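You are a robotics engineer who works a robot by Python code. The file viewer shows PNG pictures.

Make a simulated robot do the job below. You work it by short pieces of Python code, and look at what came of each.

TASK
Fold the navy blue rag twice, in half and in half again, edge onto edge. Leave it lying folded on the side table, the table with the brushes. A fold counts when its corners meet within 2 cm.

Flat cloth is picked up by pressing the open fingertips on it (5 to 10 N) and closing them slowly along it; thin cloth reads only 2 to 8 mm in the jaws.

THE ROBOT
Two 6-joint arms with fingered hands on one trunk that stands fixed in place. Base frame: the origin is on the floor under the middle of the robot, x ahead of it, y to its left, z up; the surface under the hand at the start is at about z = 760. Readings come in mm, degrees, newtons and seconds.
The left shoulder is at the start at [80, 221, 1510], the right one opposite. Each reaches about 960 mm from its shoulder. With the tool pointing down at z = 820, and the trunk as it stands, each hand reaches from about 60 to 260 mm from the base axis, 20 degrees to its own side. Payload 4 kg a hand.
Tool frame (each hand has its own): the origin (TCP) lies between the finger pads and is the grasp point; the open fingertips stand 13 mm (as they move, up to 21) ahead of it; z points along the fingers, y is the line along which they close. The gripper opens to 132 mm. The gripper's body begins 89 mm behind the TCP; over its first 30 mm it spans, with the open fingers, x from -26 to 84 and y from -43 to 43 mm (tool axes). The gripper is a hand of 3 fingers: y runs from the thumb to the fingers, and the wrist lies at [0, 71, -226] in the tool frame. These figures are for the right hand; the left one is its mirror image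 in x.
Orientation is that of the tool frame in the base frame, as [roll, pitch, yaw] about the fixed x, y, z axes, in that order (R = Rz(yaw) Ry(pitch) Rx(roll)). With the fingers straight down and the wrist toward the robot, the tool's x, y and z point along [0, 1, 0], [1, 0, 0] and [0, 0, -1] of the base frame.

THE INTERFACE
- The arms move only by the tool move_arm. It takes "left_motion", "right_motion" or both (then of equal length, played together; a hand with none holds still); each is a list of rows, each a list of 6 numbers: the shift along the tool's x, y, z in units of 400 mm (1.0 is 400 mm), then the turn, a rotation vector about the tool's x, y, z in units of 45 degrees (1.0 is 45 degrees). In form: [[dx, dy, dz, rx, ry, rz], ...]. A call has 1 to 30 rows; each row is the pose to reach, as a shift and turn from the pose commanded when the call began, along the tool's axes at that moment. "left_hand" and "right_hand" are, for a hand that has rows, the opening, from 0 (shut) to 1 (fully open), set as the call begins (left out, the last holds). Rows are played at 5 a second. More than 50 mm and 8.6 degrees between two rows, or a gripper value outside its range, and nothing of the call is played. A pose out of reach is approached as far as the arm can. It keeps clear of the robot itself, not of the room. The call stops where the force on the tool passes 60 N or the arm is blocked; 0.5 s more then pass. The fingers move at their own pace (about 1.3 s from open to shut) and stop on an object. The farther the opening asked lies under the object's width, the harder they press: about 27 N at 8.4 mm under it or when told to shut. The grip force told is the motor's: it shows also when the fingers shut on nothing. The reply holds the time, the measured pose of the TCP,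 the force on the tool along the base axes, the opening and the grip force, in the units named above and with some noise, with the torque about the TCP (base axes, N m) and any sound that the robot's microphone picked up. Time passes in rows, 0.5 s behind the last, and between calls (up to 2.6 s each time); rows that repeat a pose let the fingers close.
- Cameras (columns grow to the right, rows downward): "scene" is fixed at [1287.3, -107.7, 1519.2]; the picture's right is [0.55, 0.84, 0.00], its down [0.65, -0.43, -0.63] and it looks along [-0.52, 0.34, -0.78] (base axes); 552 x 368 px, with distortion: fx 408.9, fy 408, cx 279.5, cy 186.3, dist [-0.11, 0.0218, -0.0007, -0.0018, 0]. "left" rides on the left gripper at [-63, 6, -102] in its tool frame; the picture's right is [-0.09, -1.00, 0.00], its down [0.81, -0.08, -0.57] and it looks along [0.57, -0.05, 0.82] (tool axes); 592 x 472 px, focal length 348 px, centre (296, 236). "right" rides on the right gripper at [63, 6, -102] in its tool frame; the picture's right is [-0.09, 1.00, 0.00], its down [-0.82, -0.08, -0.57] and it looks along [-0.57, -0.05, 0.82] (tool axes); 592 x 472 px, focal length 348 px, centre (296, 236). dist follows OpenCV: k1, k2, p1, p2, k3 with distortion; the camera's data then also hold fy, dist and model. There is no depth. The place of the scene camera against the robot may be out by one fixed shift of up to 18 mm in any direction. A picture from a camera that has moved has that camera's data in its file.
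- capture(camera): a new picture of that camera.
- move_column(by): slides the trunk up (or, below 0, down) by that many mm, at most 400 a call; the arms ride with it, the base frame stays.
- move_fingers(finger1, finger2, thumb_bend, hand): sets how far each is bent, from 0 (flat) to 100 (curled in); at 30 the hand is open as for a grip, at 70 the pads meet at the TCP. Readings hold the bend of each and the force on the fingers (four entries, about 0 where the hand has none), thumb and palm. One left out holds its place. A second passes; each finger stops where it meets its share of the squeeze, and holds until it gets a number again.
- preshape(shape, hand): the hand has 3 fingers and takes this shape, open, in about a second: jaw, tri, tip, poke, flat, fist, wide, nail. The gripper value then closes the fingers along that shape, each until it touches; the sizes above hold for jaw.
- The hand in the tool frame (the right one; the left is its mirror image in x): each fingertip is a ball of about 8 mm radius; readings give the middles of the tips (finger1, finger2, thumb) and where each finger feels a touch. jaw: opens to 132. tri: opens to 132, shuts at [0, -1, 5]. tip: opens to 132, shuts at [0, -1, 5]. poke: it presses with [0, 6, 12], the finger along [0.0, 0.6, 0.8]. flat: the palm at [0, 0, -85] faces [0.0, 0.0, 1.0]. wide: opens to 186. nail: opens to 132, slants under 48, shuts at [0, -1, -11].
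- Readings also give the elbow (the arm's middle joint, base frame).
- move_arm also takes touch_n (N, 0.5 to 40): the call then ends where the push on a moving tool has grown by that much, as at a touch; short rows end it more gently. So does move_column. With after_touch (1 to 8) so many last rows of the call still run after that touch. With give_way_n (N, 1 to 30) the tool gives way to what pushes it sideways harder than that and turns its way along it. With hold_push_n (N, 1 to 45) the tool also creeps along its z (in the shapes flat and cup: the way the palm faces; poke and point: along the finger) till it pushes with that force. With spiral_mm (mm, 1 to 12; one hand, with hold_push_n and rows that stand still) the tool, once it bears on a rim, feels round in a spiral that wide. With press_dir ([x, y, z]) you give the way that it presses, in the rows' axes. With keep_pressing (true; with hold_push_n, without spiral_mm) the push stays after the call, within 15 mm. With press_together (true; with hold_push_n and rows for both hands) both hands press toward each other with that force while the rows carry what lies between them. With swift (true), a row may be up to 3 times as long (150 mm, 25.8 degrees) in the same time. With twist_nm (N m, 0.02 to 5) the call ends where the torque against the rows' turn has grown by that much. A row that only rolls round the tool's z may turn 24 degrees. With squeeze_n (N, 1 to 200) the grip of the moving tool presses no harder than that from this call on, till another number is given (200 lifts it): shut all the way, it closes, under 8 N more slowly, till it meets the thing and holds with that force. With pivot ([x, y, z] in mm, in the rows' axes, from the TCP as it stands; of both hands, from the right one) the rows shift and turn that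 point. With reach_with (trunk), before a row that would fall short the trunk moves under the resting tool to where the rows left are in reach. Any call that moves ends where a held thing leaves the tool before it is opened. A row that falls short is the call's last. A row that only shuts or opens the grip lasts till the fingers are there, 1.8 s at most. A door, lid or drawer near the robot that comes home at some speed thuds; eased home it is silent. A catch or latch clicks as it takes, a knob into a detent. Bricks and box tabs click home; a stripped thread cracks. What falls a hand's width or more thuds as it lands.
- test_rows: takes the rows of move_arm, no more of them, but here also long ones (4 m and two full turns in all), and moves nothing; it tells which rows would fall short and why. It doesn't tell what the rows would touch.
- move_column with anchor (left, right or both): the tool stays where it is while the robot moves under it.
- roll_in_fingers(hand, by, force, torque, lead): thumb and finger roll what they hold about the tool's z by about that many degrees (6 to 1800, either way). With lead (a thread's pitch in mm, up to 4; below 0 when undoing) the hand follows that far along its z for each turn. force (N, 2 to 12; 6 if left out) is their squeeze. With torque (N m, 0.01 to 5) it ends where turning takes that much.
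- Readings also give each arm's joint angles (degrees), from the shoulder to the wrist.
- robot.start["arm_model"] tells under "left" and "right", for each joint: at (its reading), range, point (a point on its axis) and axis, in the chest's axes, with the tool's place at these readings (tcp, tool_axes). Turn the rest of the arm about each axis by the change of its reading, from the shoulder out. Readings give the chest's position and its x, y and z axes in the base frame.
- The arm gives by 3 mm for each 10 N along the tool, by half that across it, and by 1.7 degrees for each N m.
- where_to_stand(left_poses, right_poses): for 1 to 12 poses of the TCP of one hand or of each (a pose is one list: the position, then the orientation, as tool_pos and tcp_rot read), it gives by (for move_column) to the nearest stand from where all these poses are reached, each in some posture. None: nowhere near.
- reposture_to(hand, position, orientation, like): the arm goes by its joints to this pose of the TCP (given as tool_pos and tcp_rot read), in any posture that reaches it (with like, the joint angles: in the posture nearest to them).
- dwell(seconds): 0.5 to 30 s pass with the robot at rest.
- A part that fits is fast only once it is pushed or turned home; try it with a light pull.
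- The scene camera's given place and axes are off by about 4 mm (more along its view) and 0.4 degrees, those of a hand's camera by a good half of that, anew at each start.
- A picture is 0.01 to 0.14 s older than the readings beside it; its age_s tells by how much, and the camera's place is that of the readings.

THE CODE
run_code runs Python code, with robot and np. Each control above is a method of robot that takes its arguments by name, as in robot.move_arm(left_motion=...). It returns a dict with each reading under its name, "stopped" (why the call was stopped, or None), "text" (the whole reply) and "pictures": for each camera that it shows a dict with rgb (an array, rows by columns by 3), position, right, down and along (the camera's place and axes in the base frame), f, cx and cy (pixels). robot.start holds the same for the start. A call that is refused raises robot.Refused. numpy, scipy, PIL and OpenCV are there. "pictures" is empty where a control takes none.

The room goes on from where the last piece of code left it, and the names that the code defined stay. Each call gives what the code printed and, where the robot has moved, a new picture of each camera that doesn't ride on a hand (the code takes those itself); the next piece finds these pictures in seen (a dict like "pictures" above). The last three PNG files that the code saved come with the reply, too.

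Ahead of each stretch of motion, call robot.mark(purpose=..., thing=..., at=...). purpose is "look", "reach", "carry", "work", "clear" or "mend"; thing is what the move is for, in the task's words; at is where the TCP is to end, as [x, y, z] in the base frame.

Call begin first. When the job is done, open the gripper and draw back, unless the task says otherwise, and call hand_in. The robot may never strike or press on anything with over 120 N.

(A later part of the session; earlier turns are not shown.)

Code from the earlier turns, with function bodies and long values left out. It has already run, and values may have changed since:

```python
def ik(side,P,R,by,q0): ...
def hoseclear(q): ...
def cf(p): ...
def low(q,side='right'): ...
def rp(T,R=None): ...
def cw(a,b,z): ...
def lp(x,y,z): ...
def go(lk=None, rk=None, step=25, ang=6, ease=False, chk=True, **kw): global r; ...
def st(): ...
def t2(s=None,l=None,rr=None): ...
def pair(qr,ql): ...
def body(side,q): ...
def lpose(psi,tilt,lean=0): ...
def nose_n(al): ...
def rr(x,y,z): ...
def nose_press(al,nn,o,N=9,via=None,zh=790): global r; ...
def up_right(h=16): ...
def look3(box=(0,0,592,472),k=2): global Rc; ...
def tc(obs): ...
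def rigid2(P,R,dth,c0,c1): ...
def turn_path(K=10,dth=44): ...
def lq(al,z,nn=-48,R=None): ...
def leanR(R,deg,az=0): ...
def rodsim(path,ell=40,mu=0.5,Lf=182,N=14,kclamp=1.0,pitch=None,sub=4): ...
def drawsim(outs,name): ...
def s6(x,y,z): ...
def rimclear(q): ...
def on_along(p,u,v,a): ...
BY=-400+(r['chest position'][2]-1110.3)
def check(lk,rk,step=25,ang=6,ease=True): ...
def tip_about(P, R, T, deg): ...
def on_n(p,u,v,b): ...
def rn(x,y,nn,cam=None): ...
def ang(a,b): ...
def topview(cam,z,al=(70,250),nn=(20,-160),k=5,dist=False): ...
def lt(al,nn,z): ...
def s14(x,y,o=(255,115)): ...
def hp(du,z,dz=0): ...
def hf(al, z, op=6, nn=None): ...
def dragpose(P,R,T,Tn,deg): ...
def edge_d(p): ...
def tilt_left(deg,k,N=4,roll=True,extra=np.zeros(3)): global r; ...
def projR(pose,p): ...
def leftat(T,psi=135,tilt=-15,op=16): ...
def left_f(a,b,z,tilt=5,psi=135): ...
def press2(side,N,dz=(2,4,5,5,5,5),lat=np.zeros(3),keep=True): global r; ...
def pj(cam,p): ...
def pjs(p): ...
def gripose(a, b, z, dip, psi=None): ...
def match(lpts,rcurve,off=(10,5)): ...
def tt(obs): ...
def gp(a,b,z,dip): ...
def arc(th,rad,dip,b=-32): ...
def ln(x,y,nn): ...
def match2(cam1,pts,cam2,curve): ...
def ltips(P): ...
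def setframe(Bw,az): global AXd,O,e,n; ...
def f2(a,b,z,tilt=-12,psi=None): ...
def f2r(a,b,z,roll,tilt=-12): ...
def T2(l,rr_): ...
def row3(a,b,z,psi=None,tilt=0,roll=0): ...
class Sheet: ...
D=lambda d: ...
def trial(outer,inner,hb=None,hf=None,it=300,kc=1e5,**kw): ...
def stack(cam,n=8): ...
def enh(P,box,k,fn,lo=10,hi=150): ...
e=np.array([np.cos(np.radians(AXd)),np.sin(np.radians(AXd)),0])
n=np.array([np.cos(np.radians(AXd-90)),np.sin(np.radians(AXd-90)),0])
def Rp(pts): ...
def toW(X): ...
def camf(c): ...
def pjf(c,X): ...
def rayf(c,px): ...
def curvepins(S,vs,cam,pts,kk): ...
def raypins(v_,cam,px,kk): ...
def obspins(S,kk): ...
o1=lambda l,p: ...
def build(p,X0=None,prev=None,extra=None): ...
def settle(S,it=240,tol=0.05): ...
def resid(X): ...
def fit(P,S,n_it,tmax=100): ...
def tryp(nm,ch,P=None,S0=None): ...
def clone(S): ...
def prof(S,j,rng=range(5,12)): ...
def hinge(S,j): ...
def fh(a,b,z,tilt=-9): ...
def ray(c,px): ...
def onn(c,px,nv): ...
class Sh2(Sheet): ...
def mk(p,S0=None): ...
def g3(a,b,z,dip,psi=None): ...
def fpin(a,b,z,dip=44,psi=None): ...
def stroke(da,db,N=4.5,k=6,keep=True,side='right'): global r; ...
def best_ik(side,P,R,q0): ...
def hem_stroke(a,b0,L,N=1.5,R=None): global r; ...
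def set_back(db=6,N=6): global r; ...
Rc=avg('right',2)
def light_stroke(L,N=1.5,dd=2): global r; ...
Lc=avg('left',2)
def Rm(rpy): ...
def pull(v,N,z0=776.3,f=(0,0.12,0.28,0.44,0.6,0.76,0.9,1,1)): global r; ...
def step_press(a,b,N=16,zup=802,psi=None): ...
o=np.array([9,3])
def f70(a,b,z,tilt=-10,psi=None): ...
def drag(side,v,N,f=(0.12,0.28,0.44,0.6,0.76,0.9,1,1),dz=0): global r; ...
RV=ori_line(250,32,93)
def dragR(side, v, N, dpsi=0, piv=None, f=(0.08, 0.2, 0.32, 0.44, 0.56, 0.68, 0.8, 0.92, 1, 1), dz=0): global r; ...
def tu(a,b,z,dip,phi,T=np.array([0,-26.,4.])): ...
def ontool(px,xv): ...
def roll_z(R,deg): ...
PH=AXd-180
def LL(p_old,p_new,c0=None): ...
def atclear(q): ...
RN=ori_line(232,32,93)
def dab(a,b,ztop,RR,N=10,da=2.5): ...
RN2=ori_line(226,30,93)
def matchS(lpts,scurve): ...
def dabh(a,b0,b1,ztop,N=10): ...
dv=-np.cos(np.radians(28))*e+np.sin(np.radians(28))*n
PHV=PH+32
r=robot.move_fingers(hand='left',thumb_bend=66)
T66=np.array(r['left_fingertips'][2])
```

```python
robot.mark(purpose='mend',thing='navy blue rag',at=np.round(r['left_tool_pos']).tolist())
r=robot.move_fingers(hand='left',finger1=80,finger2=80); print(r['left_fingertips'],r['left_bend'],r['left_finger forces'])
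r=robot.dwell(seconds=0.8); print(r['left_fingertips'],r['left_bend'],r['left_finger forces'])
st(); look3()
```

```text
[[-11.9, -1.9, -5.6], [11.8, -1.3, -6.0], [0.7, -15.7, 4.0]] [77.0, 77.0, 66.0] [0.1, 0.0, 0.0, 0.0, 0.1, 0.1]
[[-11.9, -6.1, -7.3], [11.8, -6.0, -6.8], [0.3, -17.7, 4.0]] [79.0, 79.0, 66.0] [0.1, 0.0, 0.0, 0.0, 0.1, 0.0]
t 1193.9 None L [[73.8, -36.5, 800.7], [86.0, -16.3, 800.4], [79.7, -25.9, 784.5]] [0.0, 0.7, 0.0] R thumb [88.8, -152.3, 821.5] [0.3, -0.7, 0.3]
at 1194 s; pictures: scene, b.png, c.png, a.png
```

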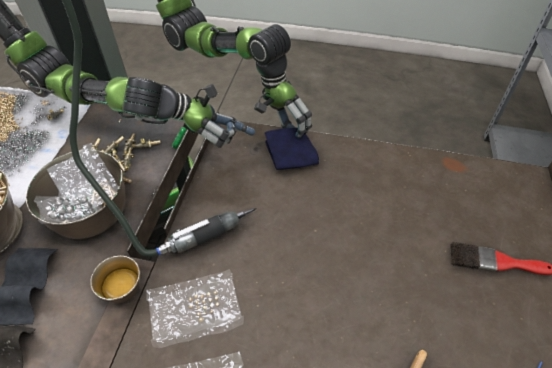

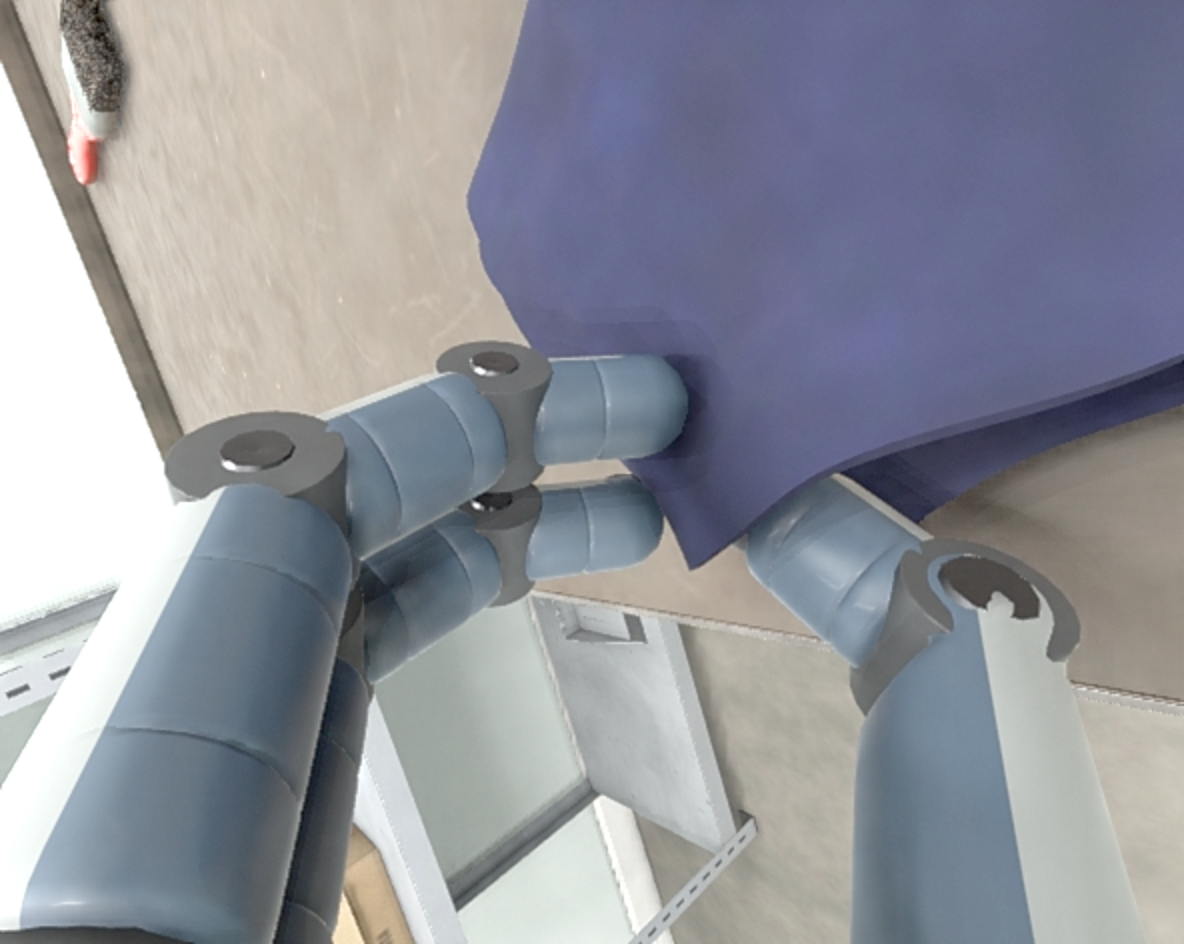

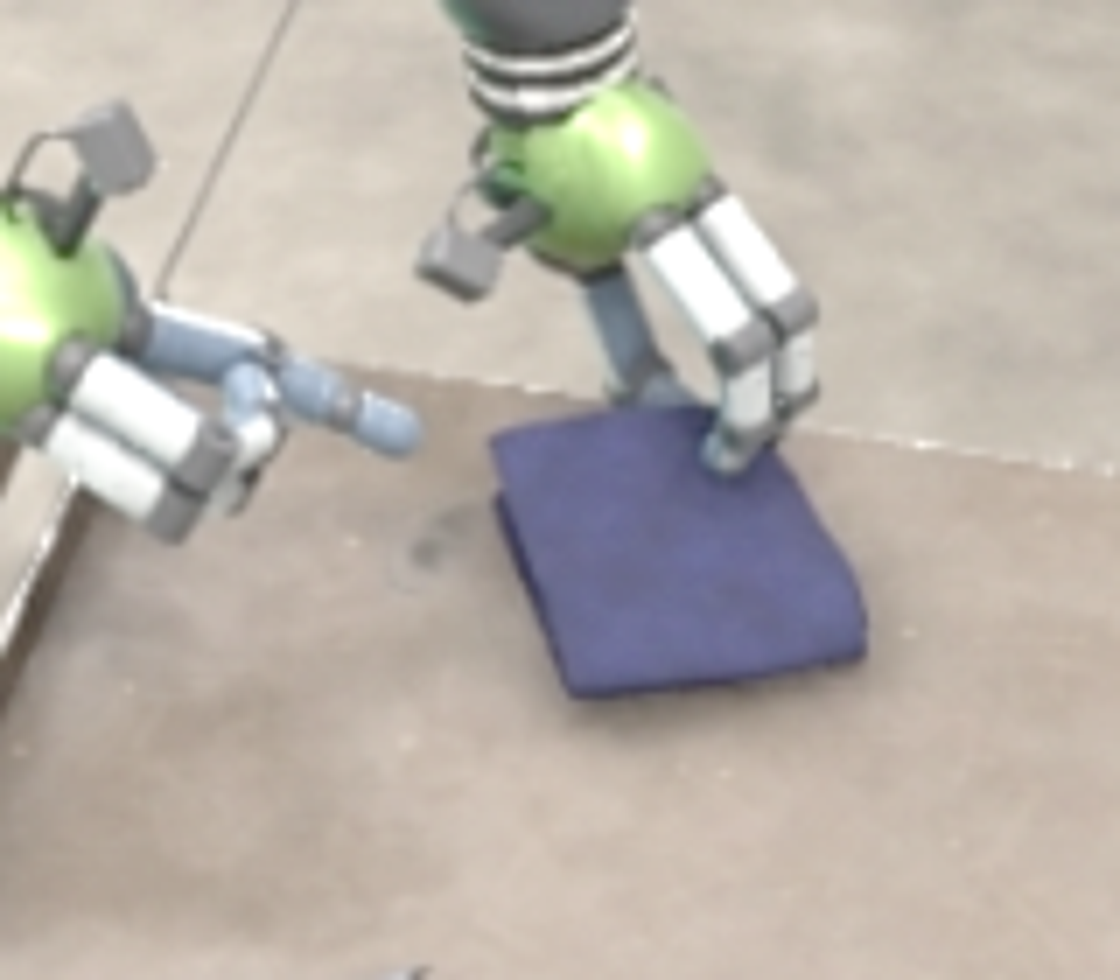

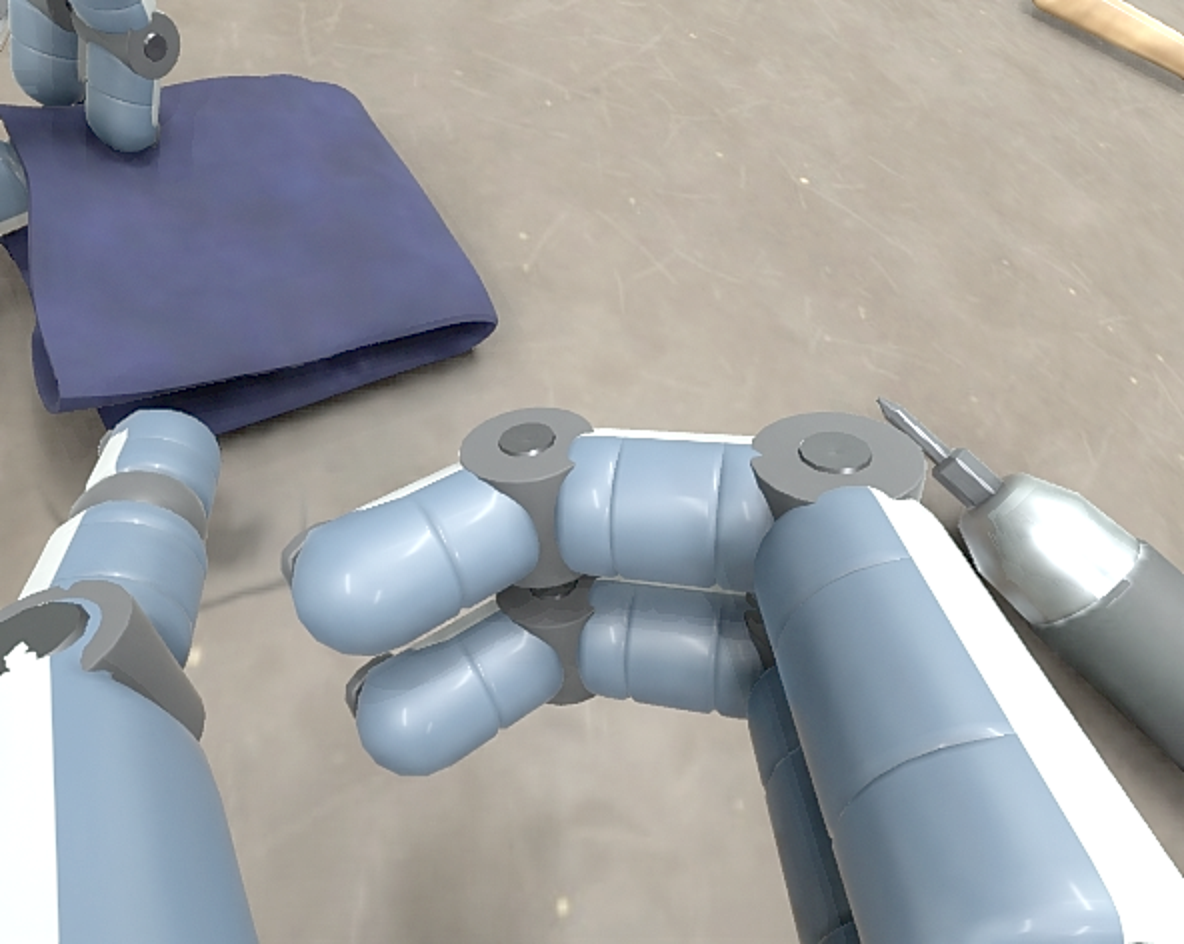

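```python
print('tip',T2((695,568),(-2,105)),[lp(695,568,z).tolist() for z in (786,790,794,798)])
match([(695,568),(720,548),(750,525),(790,490),(840,462),(900,438),(1000,408),(1100,380)],[(-2,105),(8,130),(22,160),(29,190),(30,230),(35,290),(50,350),(60,400)],off=o)
enh(stack('left'),(240,140,480,320),5,'a.png',hi=200)
```

```text
tip ([99.1, -27.8, 802.6], [0.3, 0.3]) [[99.0, -7.4, 786.0], [99.0, -12.3, 790.0], [98.9, -17.1, 794.0], [98.9, -21.9, 798.0]]
(695, 568) [ 98.9 -27.4 802.5] 2.2
(720, 548) [ 98.2 -43.1 810. ] 0.4
(750, 525) [ 97.8 -52.  812. ] 0.2
(790, 490) [ 96.9 -62.4 814.5] 0.1
(840, 462) [ 97.2 -69.7 814.5] 0.3
(900, 438) [ 98.2 -76.6 814.5] 0.4
(1000, 408) [100.5 -83.7 811. ] 0.4
(1100, 380) [102.7 -89.2 806. ] 0.1
at 1194 s; pictures: a.png
```

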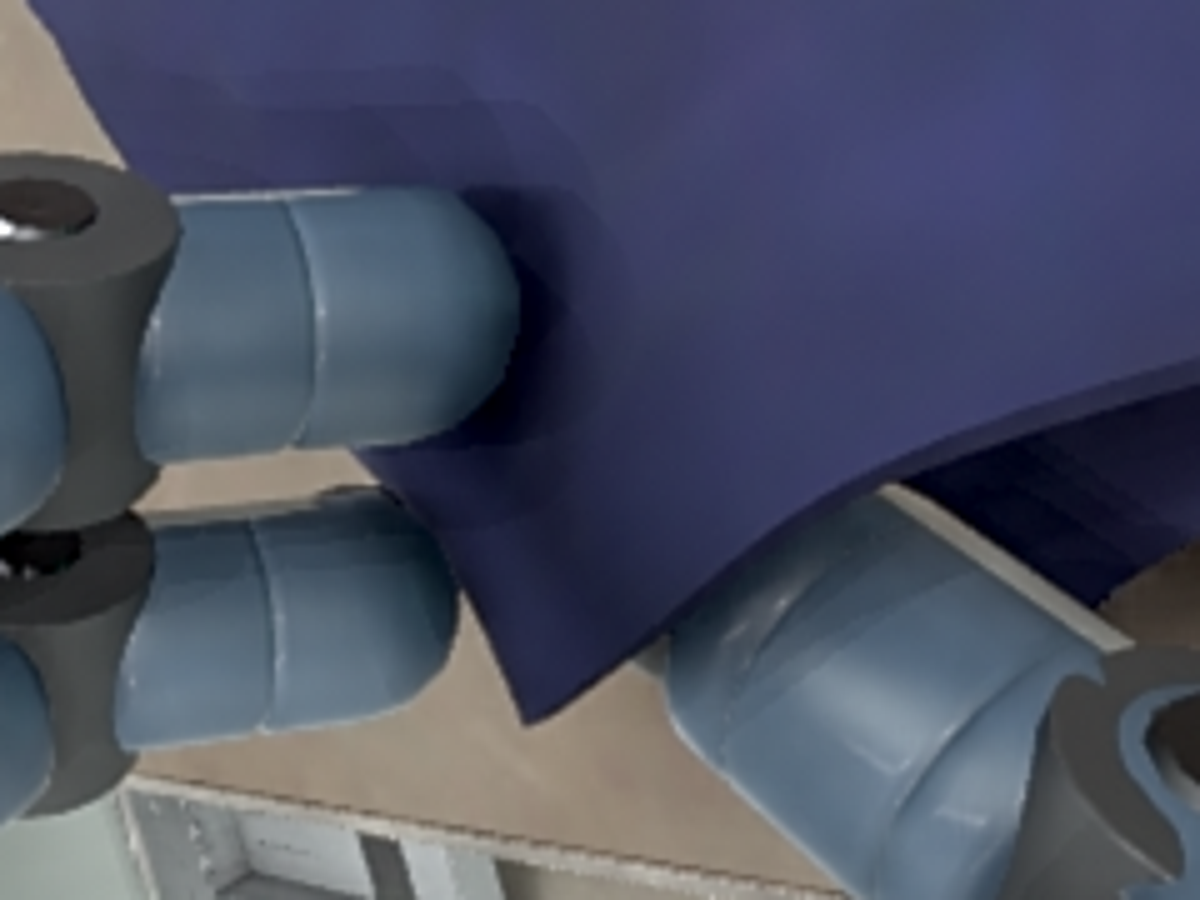

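```python
robot.mark(purpose='clear',thing='navy blue rag',at=tu(128,-62,810,42,PH+5,T66)[0].round().tolist())
r=robot.move_fingers(hand='left',finger1=56,finger2=56); print(r['left_bend'])
go([tu(100,-39,786,42,PHV,T66),tu(118,-50,790,42,PHV-4,T66),tu(126,-62,815,42,PH+3,T66)],None,step=12)
look3()
```

```text
[60.0, 60.0, 66.0]
rows 9 err 0.0 gap 30.0 hose 71.0 low 866.0
t 1197.7 None L [[91.2, -72.8, 848.1], [93.0, -48.8, 847.6], [124.0, -63.0, 813.5]] [0.4, 0.0, 0.0] R thumb [88.8, -152.3, 821.5] [0.0, -0.6, -0.4]
at 1198 s; pictures: scene, b.png, c.png, a.png
```

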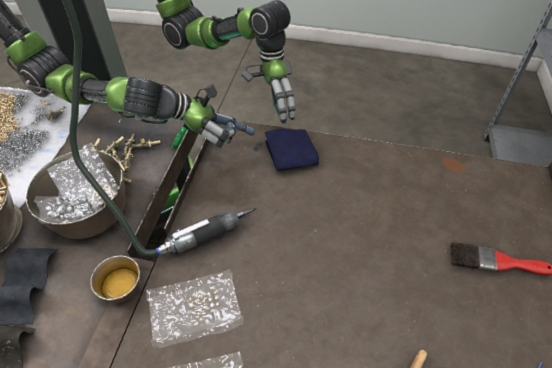

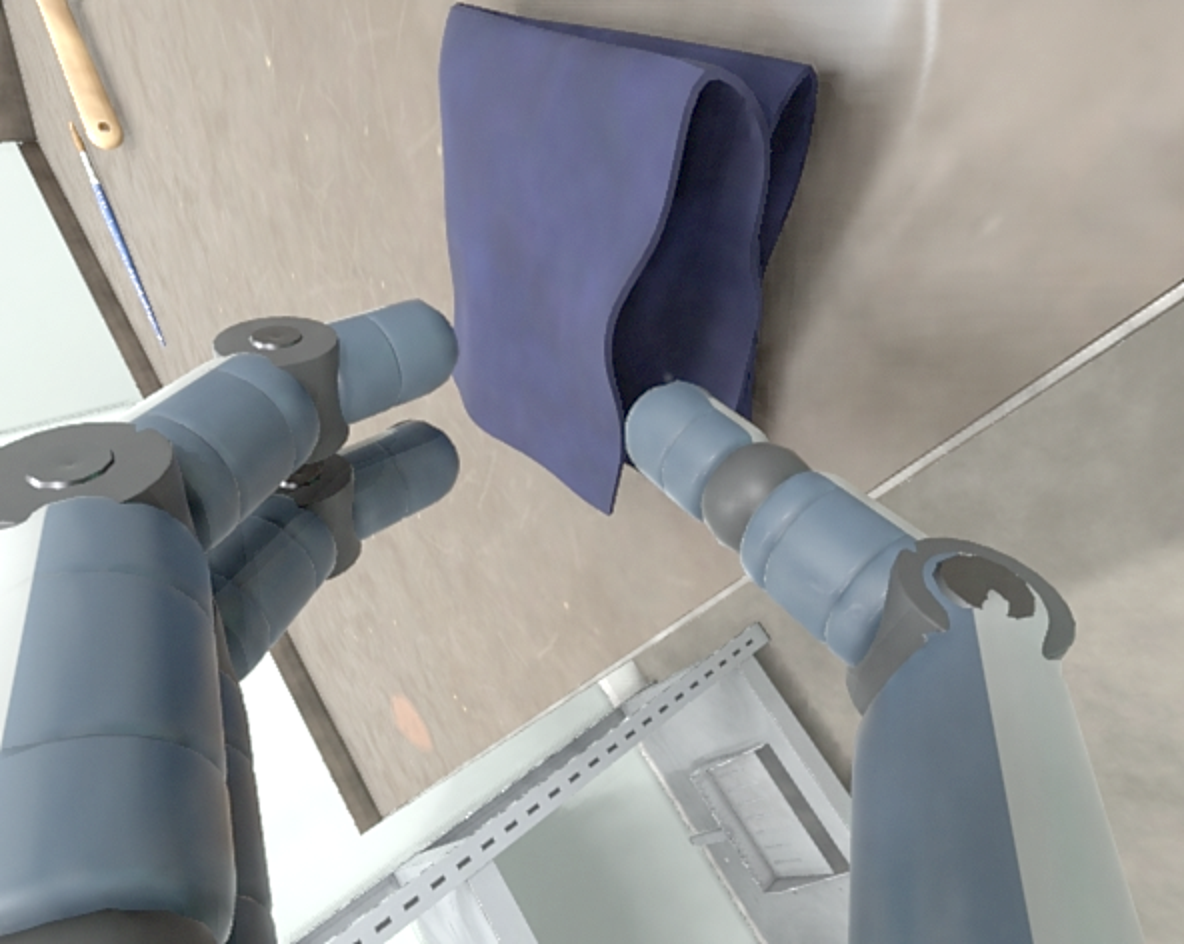

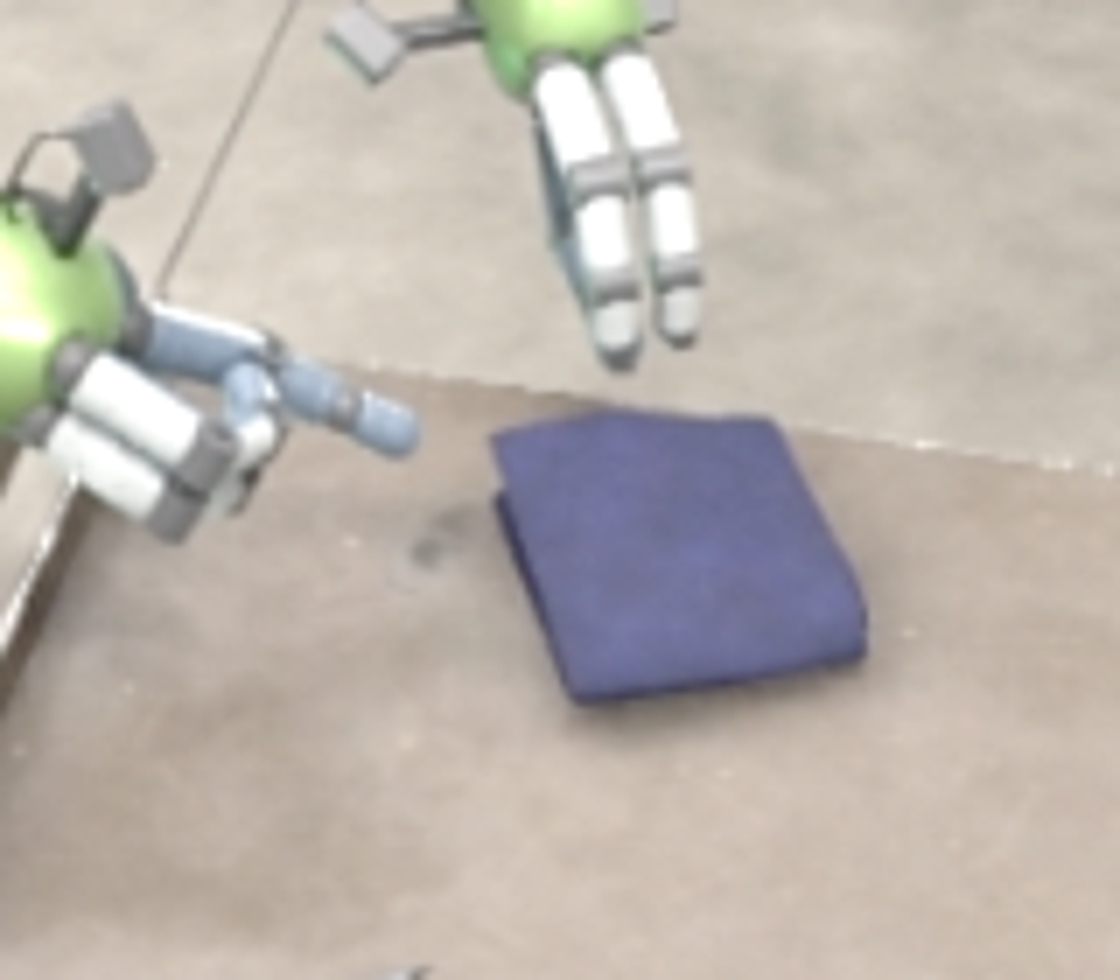

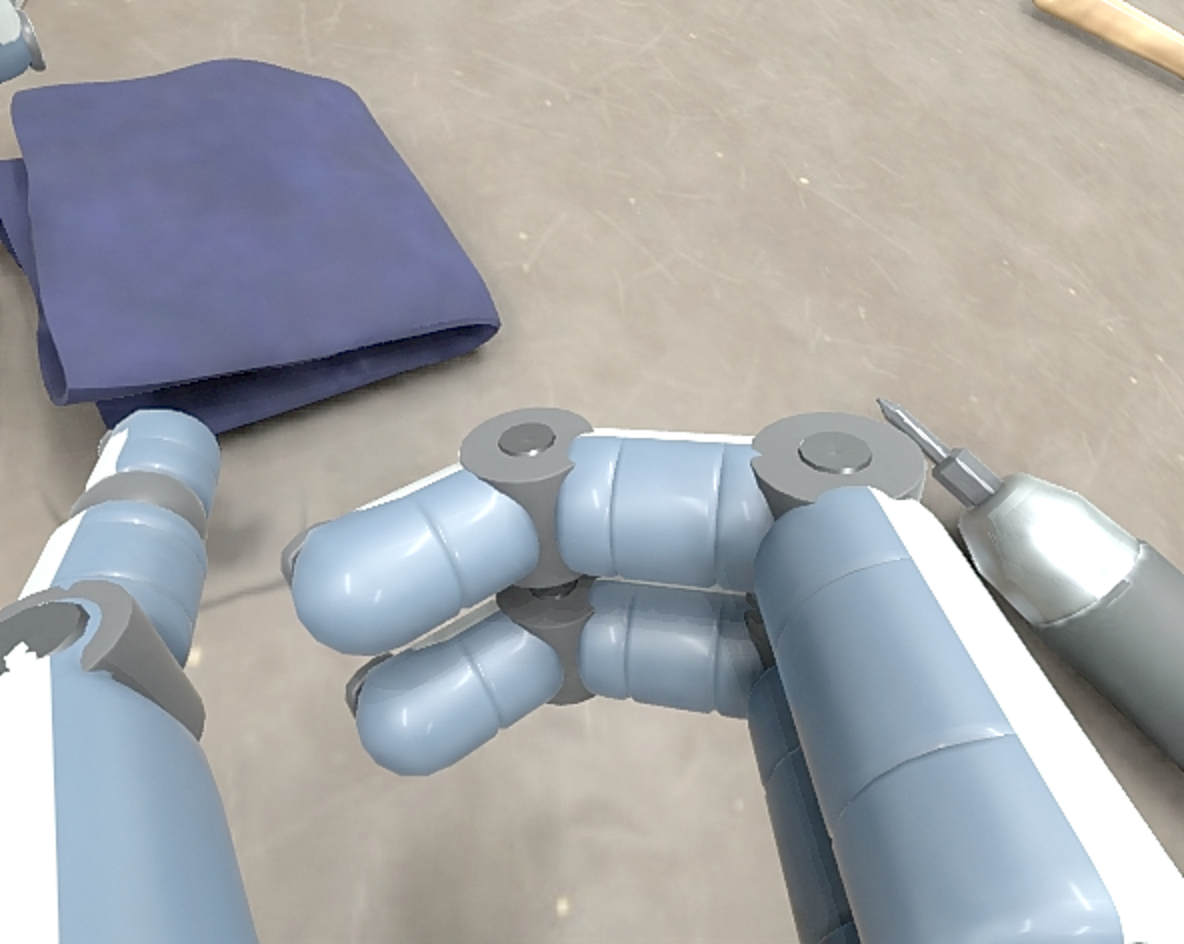

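```python
print('C',t2(s=(775,420),l=(610,514)),T2((610,514),(13,94)),t2(s=(775,420),rr=(13+9,94+3)))
print('NR',t2(s=(490,438),l=(712,70)),T2((712,70),(63,402)),'NL',t2(s=(494,497),l=(812,66)))
print([onn(Rc,(x+9,y+3),-8).tolist() for x,y in [(13,94),(60,86),(110,82),(160,74),(200,63),(235,59),(290,70),(340,82)]])
_=matchS([(697,85),(682,140),(668,200),(645,255),(618,300),(607,350),(612,400),(620,450),(612,510)],[(490,438),(520,430),(560,419),(600,410),(640,410),(680,416),(715,416),(745,416),(775,420)])
```

```text
C ([92.8, -10.4, 793.3], 0.6) ([96.0, -15.2, 796.4], [0.4, 0.4]) ([96.2, -8.7, 790.9], 0.4)
NR ([101.8, -115.5, 798.9], 0.5) ([104.9, -117.5, 801.1], [1.4, 1.4]) NL ([101.1, -115.6, 769.4], 1.2)
[[96.5, -8.0, 790.8], [84.9, -8.0, 792.1], [72.4, -8.0, 792.2], [59.0, -8.0, 793.6], [47.5, -8.0, 796.2], [37.5, -8.0, 796.7], [21.4, -8.0, 791.9], [5.3, -8.0, 786.3]]
(697, 85) [ 100.7 -113.6  800.5] 0.4
(682, 140) [ 100.6 -105.3  801.5] 0.5
(668, 200) [100.8 -95.5 802.5] 1.0
(645, 255) [ 99.8 -85.5 805. ] 0.7
(618, 300) [ 97.6 -76.3 808. ] 0.1
(607, 350) [ 95.8 -64.5 807. ] 0.9
(612, 400) [ 95.4 -50.8 802.5] 0.5
(620, 450) [ 96.  -35.6 797.5] 1.0
(612, 510) [ 94.  -13.7 794. ] 0.3
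at 1198 s; pictures: none, as the robot has not moved
```

```python
print(r['chest position'],BY)
BY0=BY; T66=np.array([0,-15.9,4.3])
for dB in (0,-40,-70):
    BY=BY0+dB; print('dB',dB); LH=12
    ql,e1=ik('left',*tu(94,-92,774,42,PH-3,T66),BY,np.array(r['left_joint angles'])); c,rad=body('left',ql); print(' left',round(e1,1),ql.round(),'low',low(ql,'left'),c[[0,3,5,6,9,13]].round().tolist())
    for RR,T_ in [(RV,cw(88,-152,821)),(RV,cw(58,-135,785)),(RV,cw(58,-108,772)),(RN,cw(12,-106,776)),(RN,cw(12,-75,776)),(RN,cw(13,-45,776)),(RN,cw(14,-20,776)),(RN2,cw(14,-20,776))]:
        qr,e2=ik('right',*rp(T_,RR),BY,np.array(r['right_joint angles'])); print('  ',cf(T_),round(e2,1),pair(qr,ql)[:2],pair(qr,ql)[3],'low',low(qr),'rim',rimclear(qr),'hose',hoseclear(qr)[0],'air',atclear(qr),qr.round()[[3,5]])
BY=BY0; LH=32
```

```text
[3.4, 0.8, 1245.4] -268.20000000000005
dB 0
 left 0.0 [  15.   20.    0.   91.    5. -105.  -37.] low 843 [[111.0, 229.0, 1174.0], [187.0, 250.0, 1011.0], [237.0, 264.0, 903.0], [237.0, 264.0, 903.0], [375.0, 302.0, 941.0], [558.0, 352.0, 992.0]]
   [  88. -152.  821.] 0.0 (28, 'thumb') fing2 low 868 rim 69 hose 68 air 136 [ 75. -66.]
   [  58. -135.  785.] 0.0 (16, 'thumb') fing low 891 rim 50 hose 71 air 90 [ 59. -61.]
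   [  58. -108.  772.] 0.0 (2, 'thumb') fing low 902 rim 55 hose 86 air 83 [ 48. -56.]
   [  12. -106.  776.] 0.0 (30, 'thumb2') fing low 898 rim 61 hose 106 air 65 [ 52. -42.]
   [ 12. -75. 776.] 0.0 (12, 'thumb2') fing low 920 rim 75 hose 112 air 67 [ 40. -37.]
   [ 13. -45. 776.] 0.2 (10, 'thumb2') fing low 975 rim 85 hose 106 air 79 [ 12. -27.]
   [ 14. -20. 776.] 18.0 (-4, 'h110') fing2 low 980 rim 94 hose 114 air 96 [ 12. -26.]
   [ 14. -20. 776.] 12.6 (-15, 'h110') fing2 low 973 rim 84 hose 132 air 99 [ 12. -18.]
dB -40
 left 0.0 [  15.   22.    0.   95.    5. -111.  -36.] low 808 [[113.0, 230.0, 1135.0], [194.0, 252.0, 975.0], [248.0, 267.0, 868.0], [248.0, 267.0, 868.0], [381.0, 303.0, 921.0], [558.0, 352.0, 992.0]]
   [  88. -152.  821.] 0.0 (28, 'thumb') fing2 low 832 rim 69 hose 70 air 136 [ 80. -71.]
   [  58. -135.  785.] 0.0 (16, 'thumb') fing low 852 rim 50 hose 77 air 90 [ 65. -65.]
   [  58. -108.  772.] 0.0 (2, 'thumb') fing low 869 rim 55 hose 92 air 83 [ 56. -60.]
   [  12. -106.  776.] 0.0 (30, 'thumb2') fing low 863 rim 61 hose 111 air 65 [ 59. -48.]
   [ 12. -75. 776.] 0.0 (12, 'thumb2') fing low 886 rim 75 hose 120 air 67 [ 50. -43.]
   [ 13. -45. 776.] 0.0 (10, 'h110') fing2 low 911 rim 85 hose 127 air 79 [ 37. -37.]
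   [ 14. -20. 776.] 1.5 (-9, 'h110') fing2 low 962 rim 93 hose 119 air 94 [ 12. -28.]
   [ 14. -20. 776.] 0.0 (-20, 'h110') fing2 low 930 rim 83 hose 145 air 97 [ 25. -25.]
dB -70
 left 0.0 [  15.   24.    0.   98.    5. -115.  -35.] low 784 [[115.0, 231.0, 1106.0], [201.0, 254.0, 949.0], [258.0, 270.0, 844.0], [258.0, 270.0, 844.0], [387.0, 305.0, 908.0], [558.0, 352.0, 992.0]]
   [  88. -152.  821.] 0.0 (28, 'thumb') fing2 low 807 rim 69 hose 72 air 136 [ 83. -74.]
   [  58. -135.  785.] 0.0 (16, 'thumb') fing low 824 rim 50 hose 82 air 90 [ 70. -68.]
   [  58. -108.  772.] 0.0 (2, 'thumb') fing low 839 rim 55 hose 97 air 83 [ 61. -64.]
   [  12. -106.  776.] 0.0 (30, 'thumb2') fing low 834 rim 61 hose 115 air 65 [ 64. -52.]
   [ 12. -75. 776.] 0.0 (12, 'thumb2') fing low 857 rim 70 hose 126 air 67 [ 55. -47.]
   [ 13. -45. 776.] 0.0 (10, 'h110') fing2 low 884 rim 78 hose 134 air 79 [ 44. -42.]
   [ 14. -20. 776.] 0.0 (-9, 'h110') fing2 low 912 rim 90 hose 134 air 94 [ 31. -36.]
   [ 14. -20. 776.] 0.0 (-20, 'h110') fing2 low 895 rim 78 hose 155 air 97 [ 36. -32.]
at 1198 s; pictures: none, as the robot has not moved
```

```python
PH2=PH-3
robot.mark(purpose='mend',thing='navy blue rag',at=tu(76,-89,795,42,PH2,T66)[0].round().tolist())
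go([tu(118,-74,797,42,PH2,T66),tu(108,-77,792.5,42,PH2,T66),tu(88,-80,791,42,PH2,T66),tu(76,-88,793,42,PH2,T66)],None,step=10)
look3()
```

```text
rows 8 err 0.0 gap 34.0 hose 72.0 low 866.0
t 1199.9 None L [[44.2, -100.4, 829.1], [43.5, -76.3, 828.5], [75.9, -87.3, 794.4]] [0.0, 0.6, 0.1] R thumb [88.9, -152.2, 821.4] [-0.3, 0.0, -0.8]
at 1200 s; pictures: scene, b.png, c.png, a.png
```

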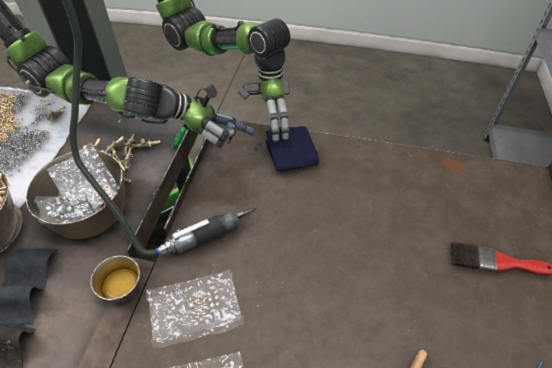

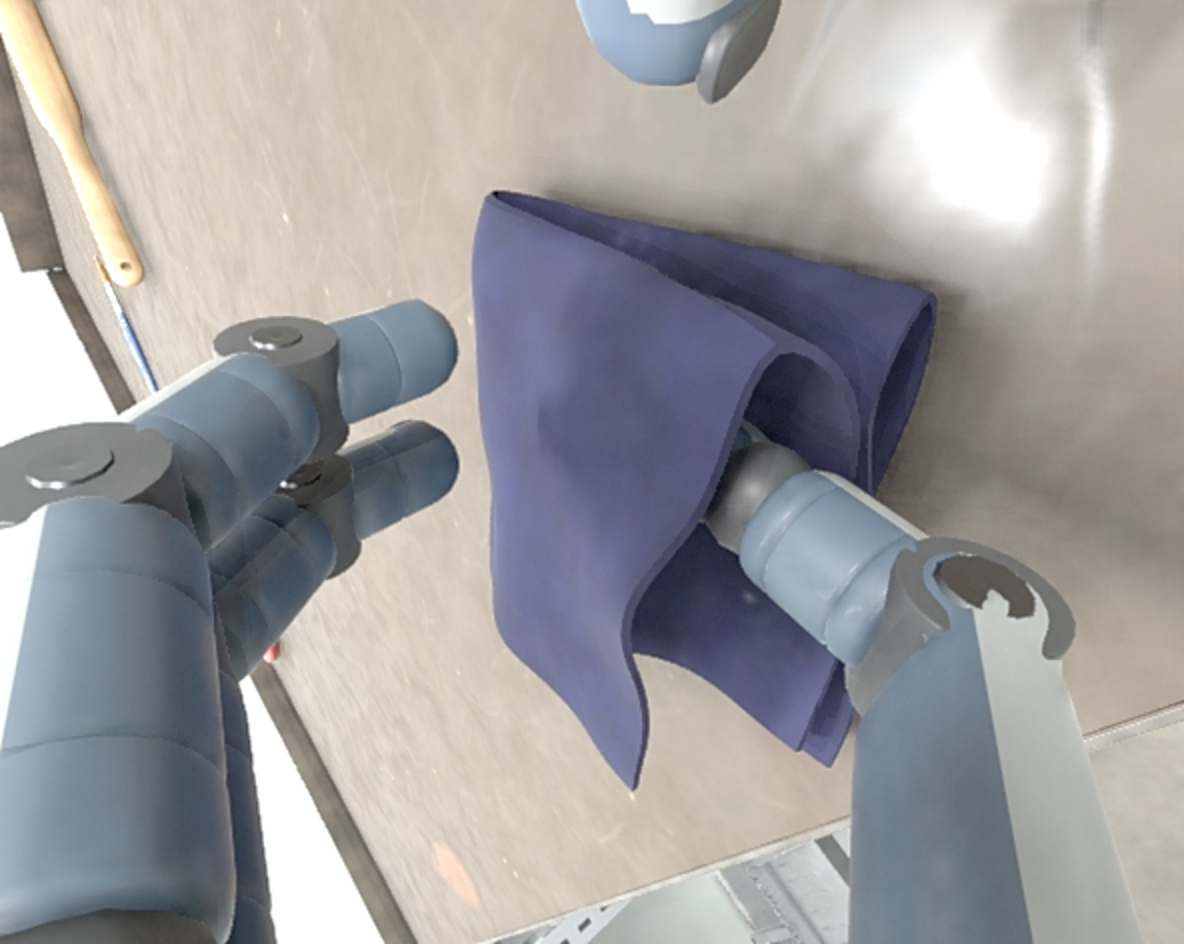

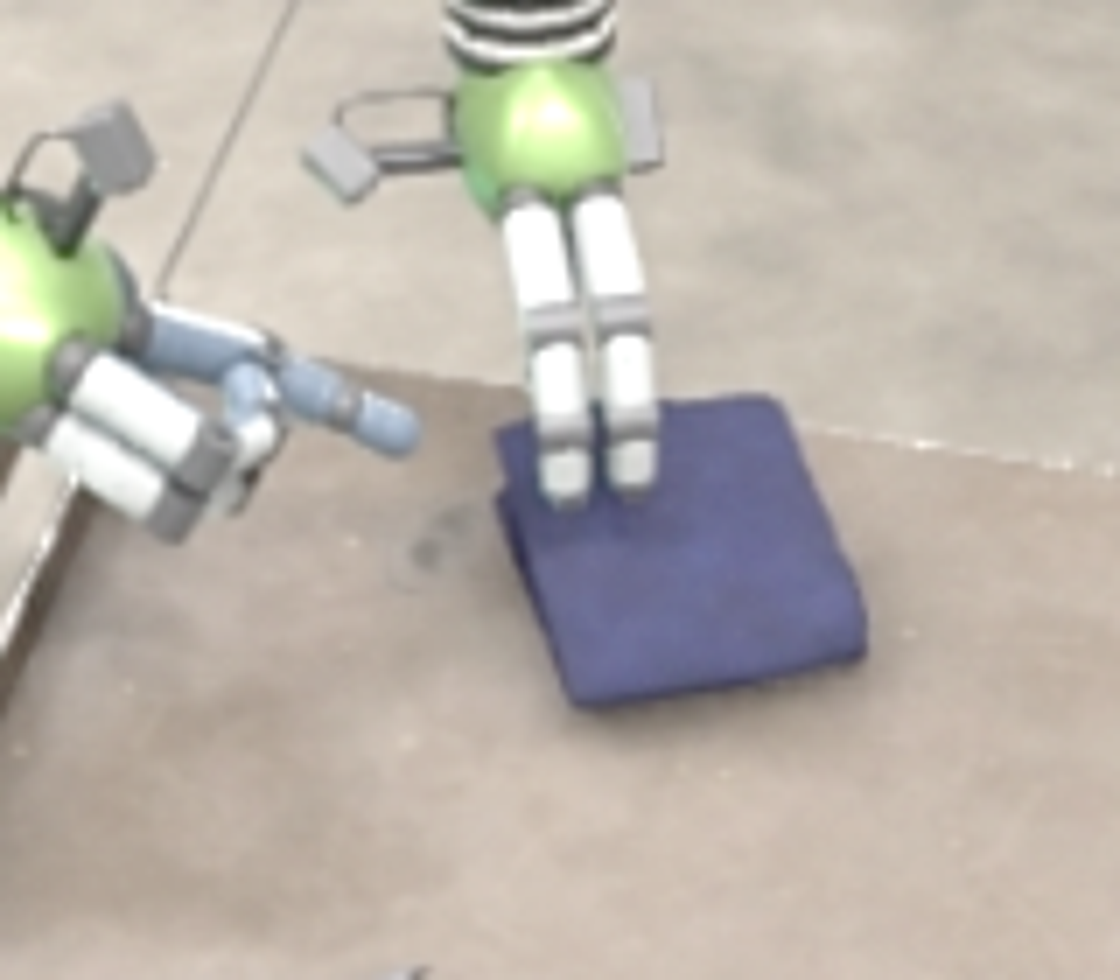

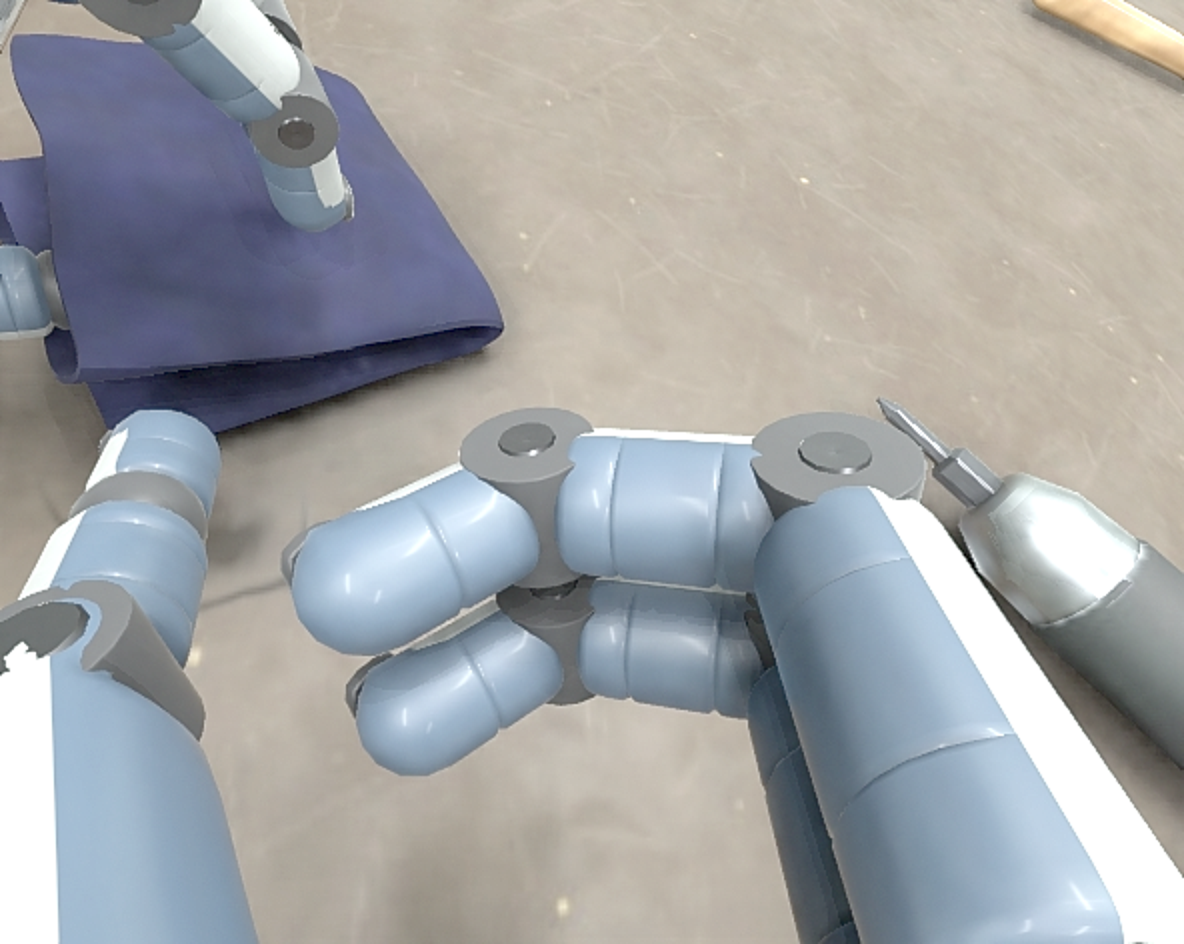

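```python
print('base hem',[rr(x+9,y+3,766).tolist() for x,y in [(230,428),(300,408),(400,376),(470,352)]])
robot.mark(purpose='mend',thing='navy blue rag',at=rp(cw(61,-108,772),RV)[0].round().tolist())
LH=24
ok=go(None,[rp(cw(66,-138,796),RV),rp(cw(61,-119,783),RV),rp(cw(60,-108.5,779.5),RV)],step=11)
if ok:
    press2('right',6,dz=(2,4,6,8,8,8))
    r=robot.move_fingers(hand='left',finger1=80,finger2=80); r=robot.dwell(seconds=0.5); print(r['left_fingertips'],r['left_bend'],r['left_finger forces']); st()
look3()
```

```text
base hem [[76.4, -114.3, 766.0], [57.5, -114.2, 766.0], [27.1, -112.9, 766.0], [2.9, -111.4, 766.0]]
rows 7 err 0.0 gap 12.0 hose 70.0 low 873.0
t 1202.0 None L [[44.3, -100.7, 829.5], [43.5, -76.6, 828.9], [75.9, -87.5, 794.8]] [0.1, 0.3, -0.1] R thumb [60.3, -110.0, 781.3] [0.3, 0.1, -0.4]
t 1203.4 None L [[44.3, -100.8, 829.4], [43.6, -76.7, 828.8], [75.9, -87.6, 794.7]] [-0.2, -1.4, 0.3] R thumb [59.3, -108.4, 771.6] [0.4, -0.5, 7.2]
[[-12.1, -6.3, -7.5], [11.6, -5.8, -7.0], [0.2, -16.9, 5.0]] [79.0, 79.0, 66.0] [0.0, 0.0, 0.1, 0.0, 0.0, 0.0]
t 1205.4 None L [[79.3, -99.0, 809.8], [77.2, -75.4, 809.8], [76.4, -86.9, 793.5]] [0.4, 0.0, -0.3] R thumb [59.5, -108.4, 771.6] [-0.6, 0.3, 6.7]
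at 1205 s; pictures: scene, b.png, c.png, a.png
```

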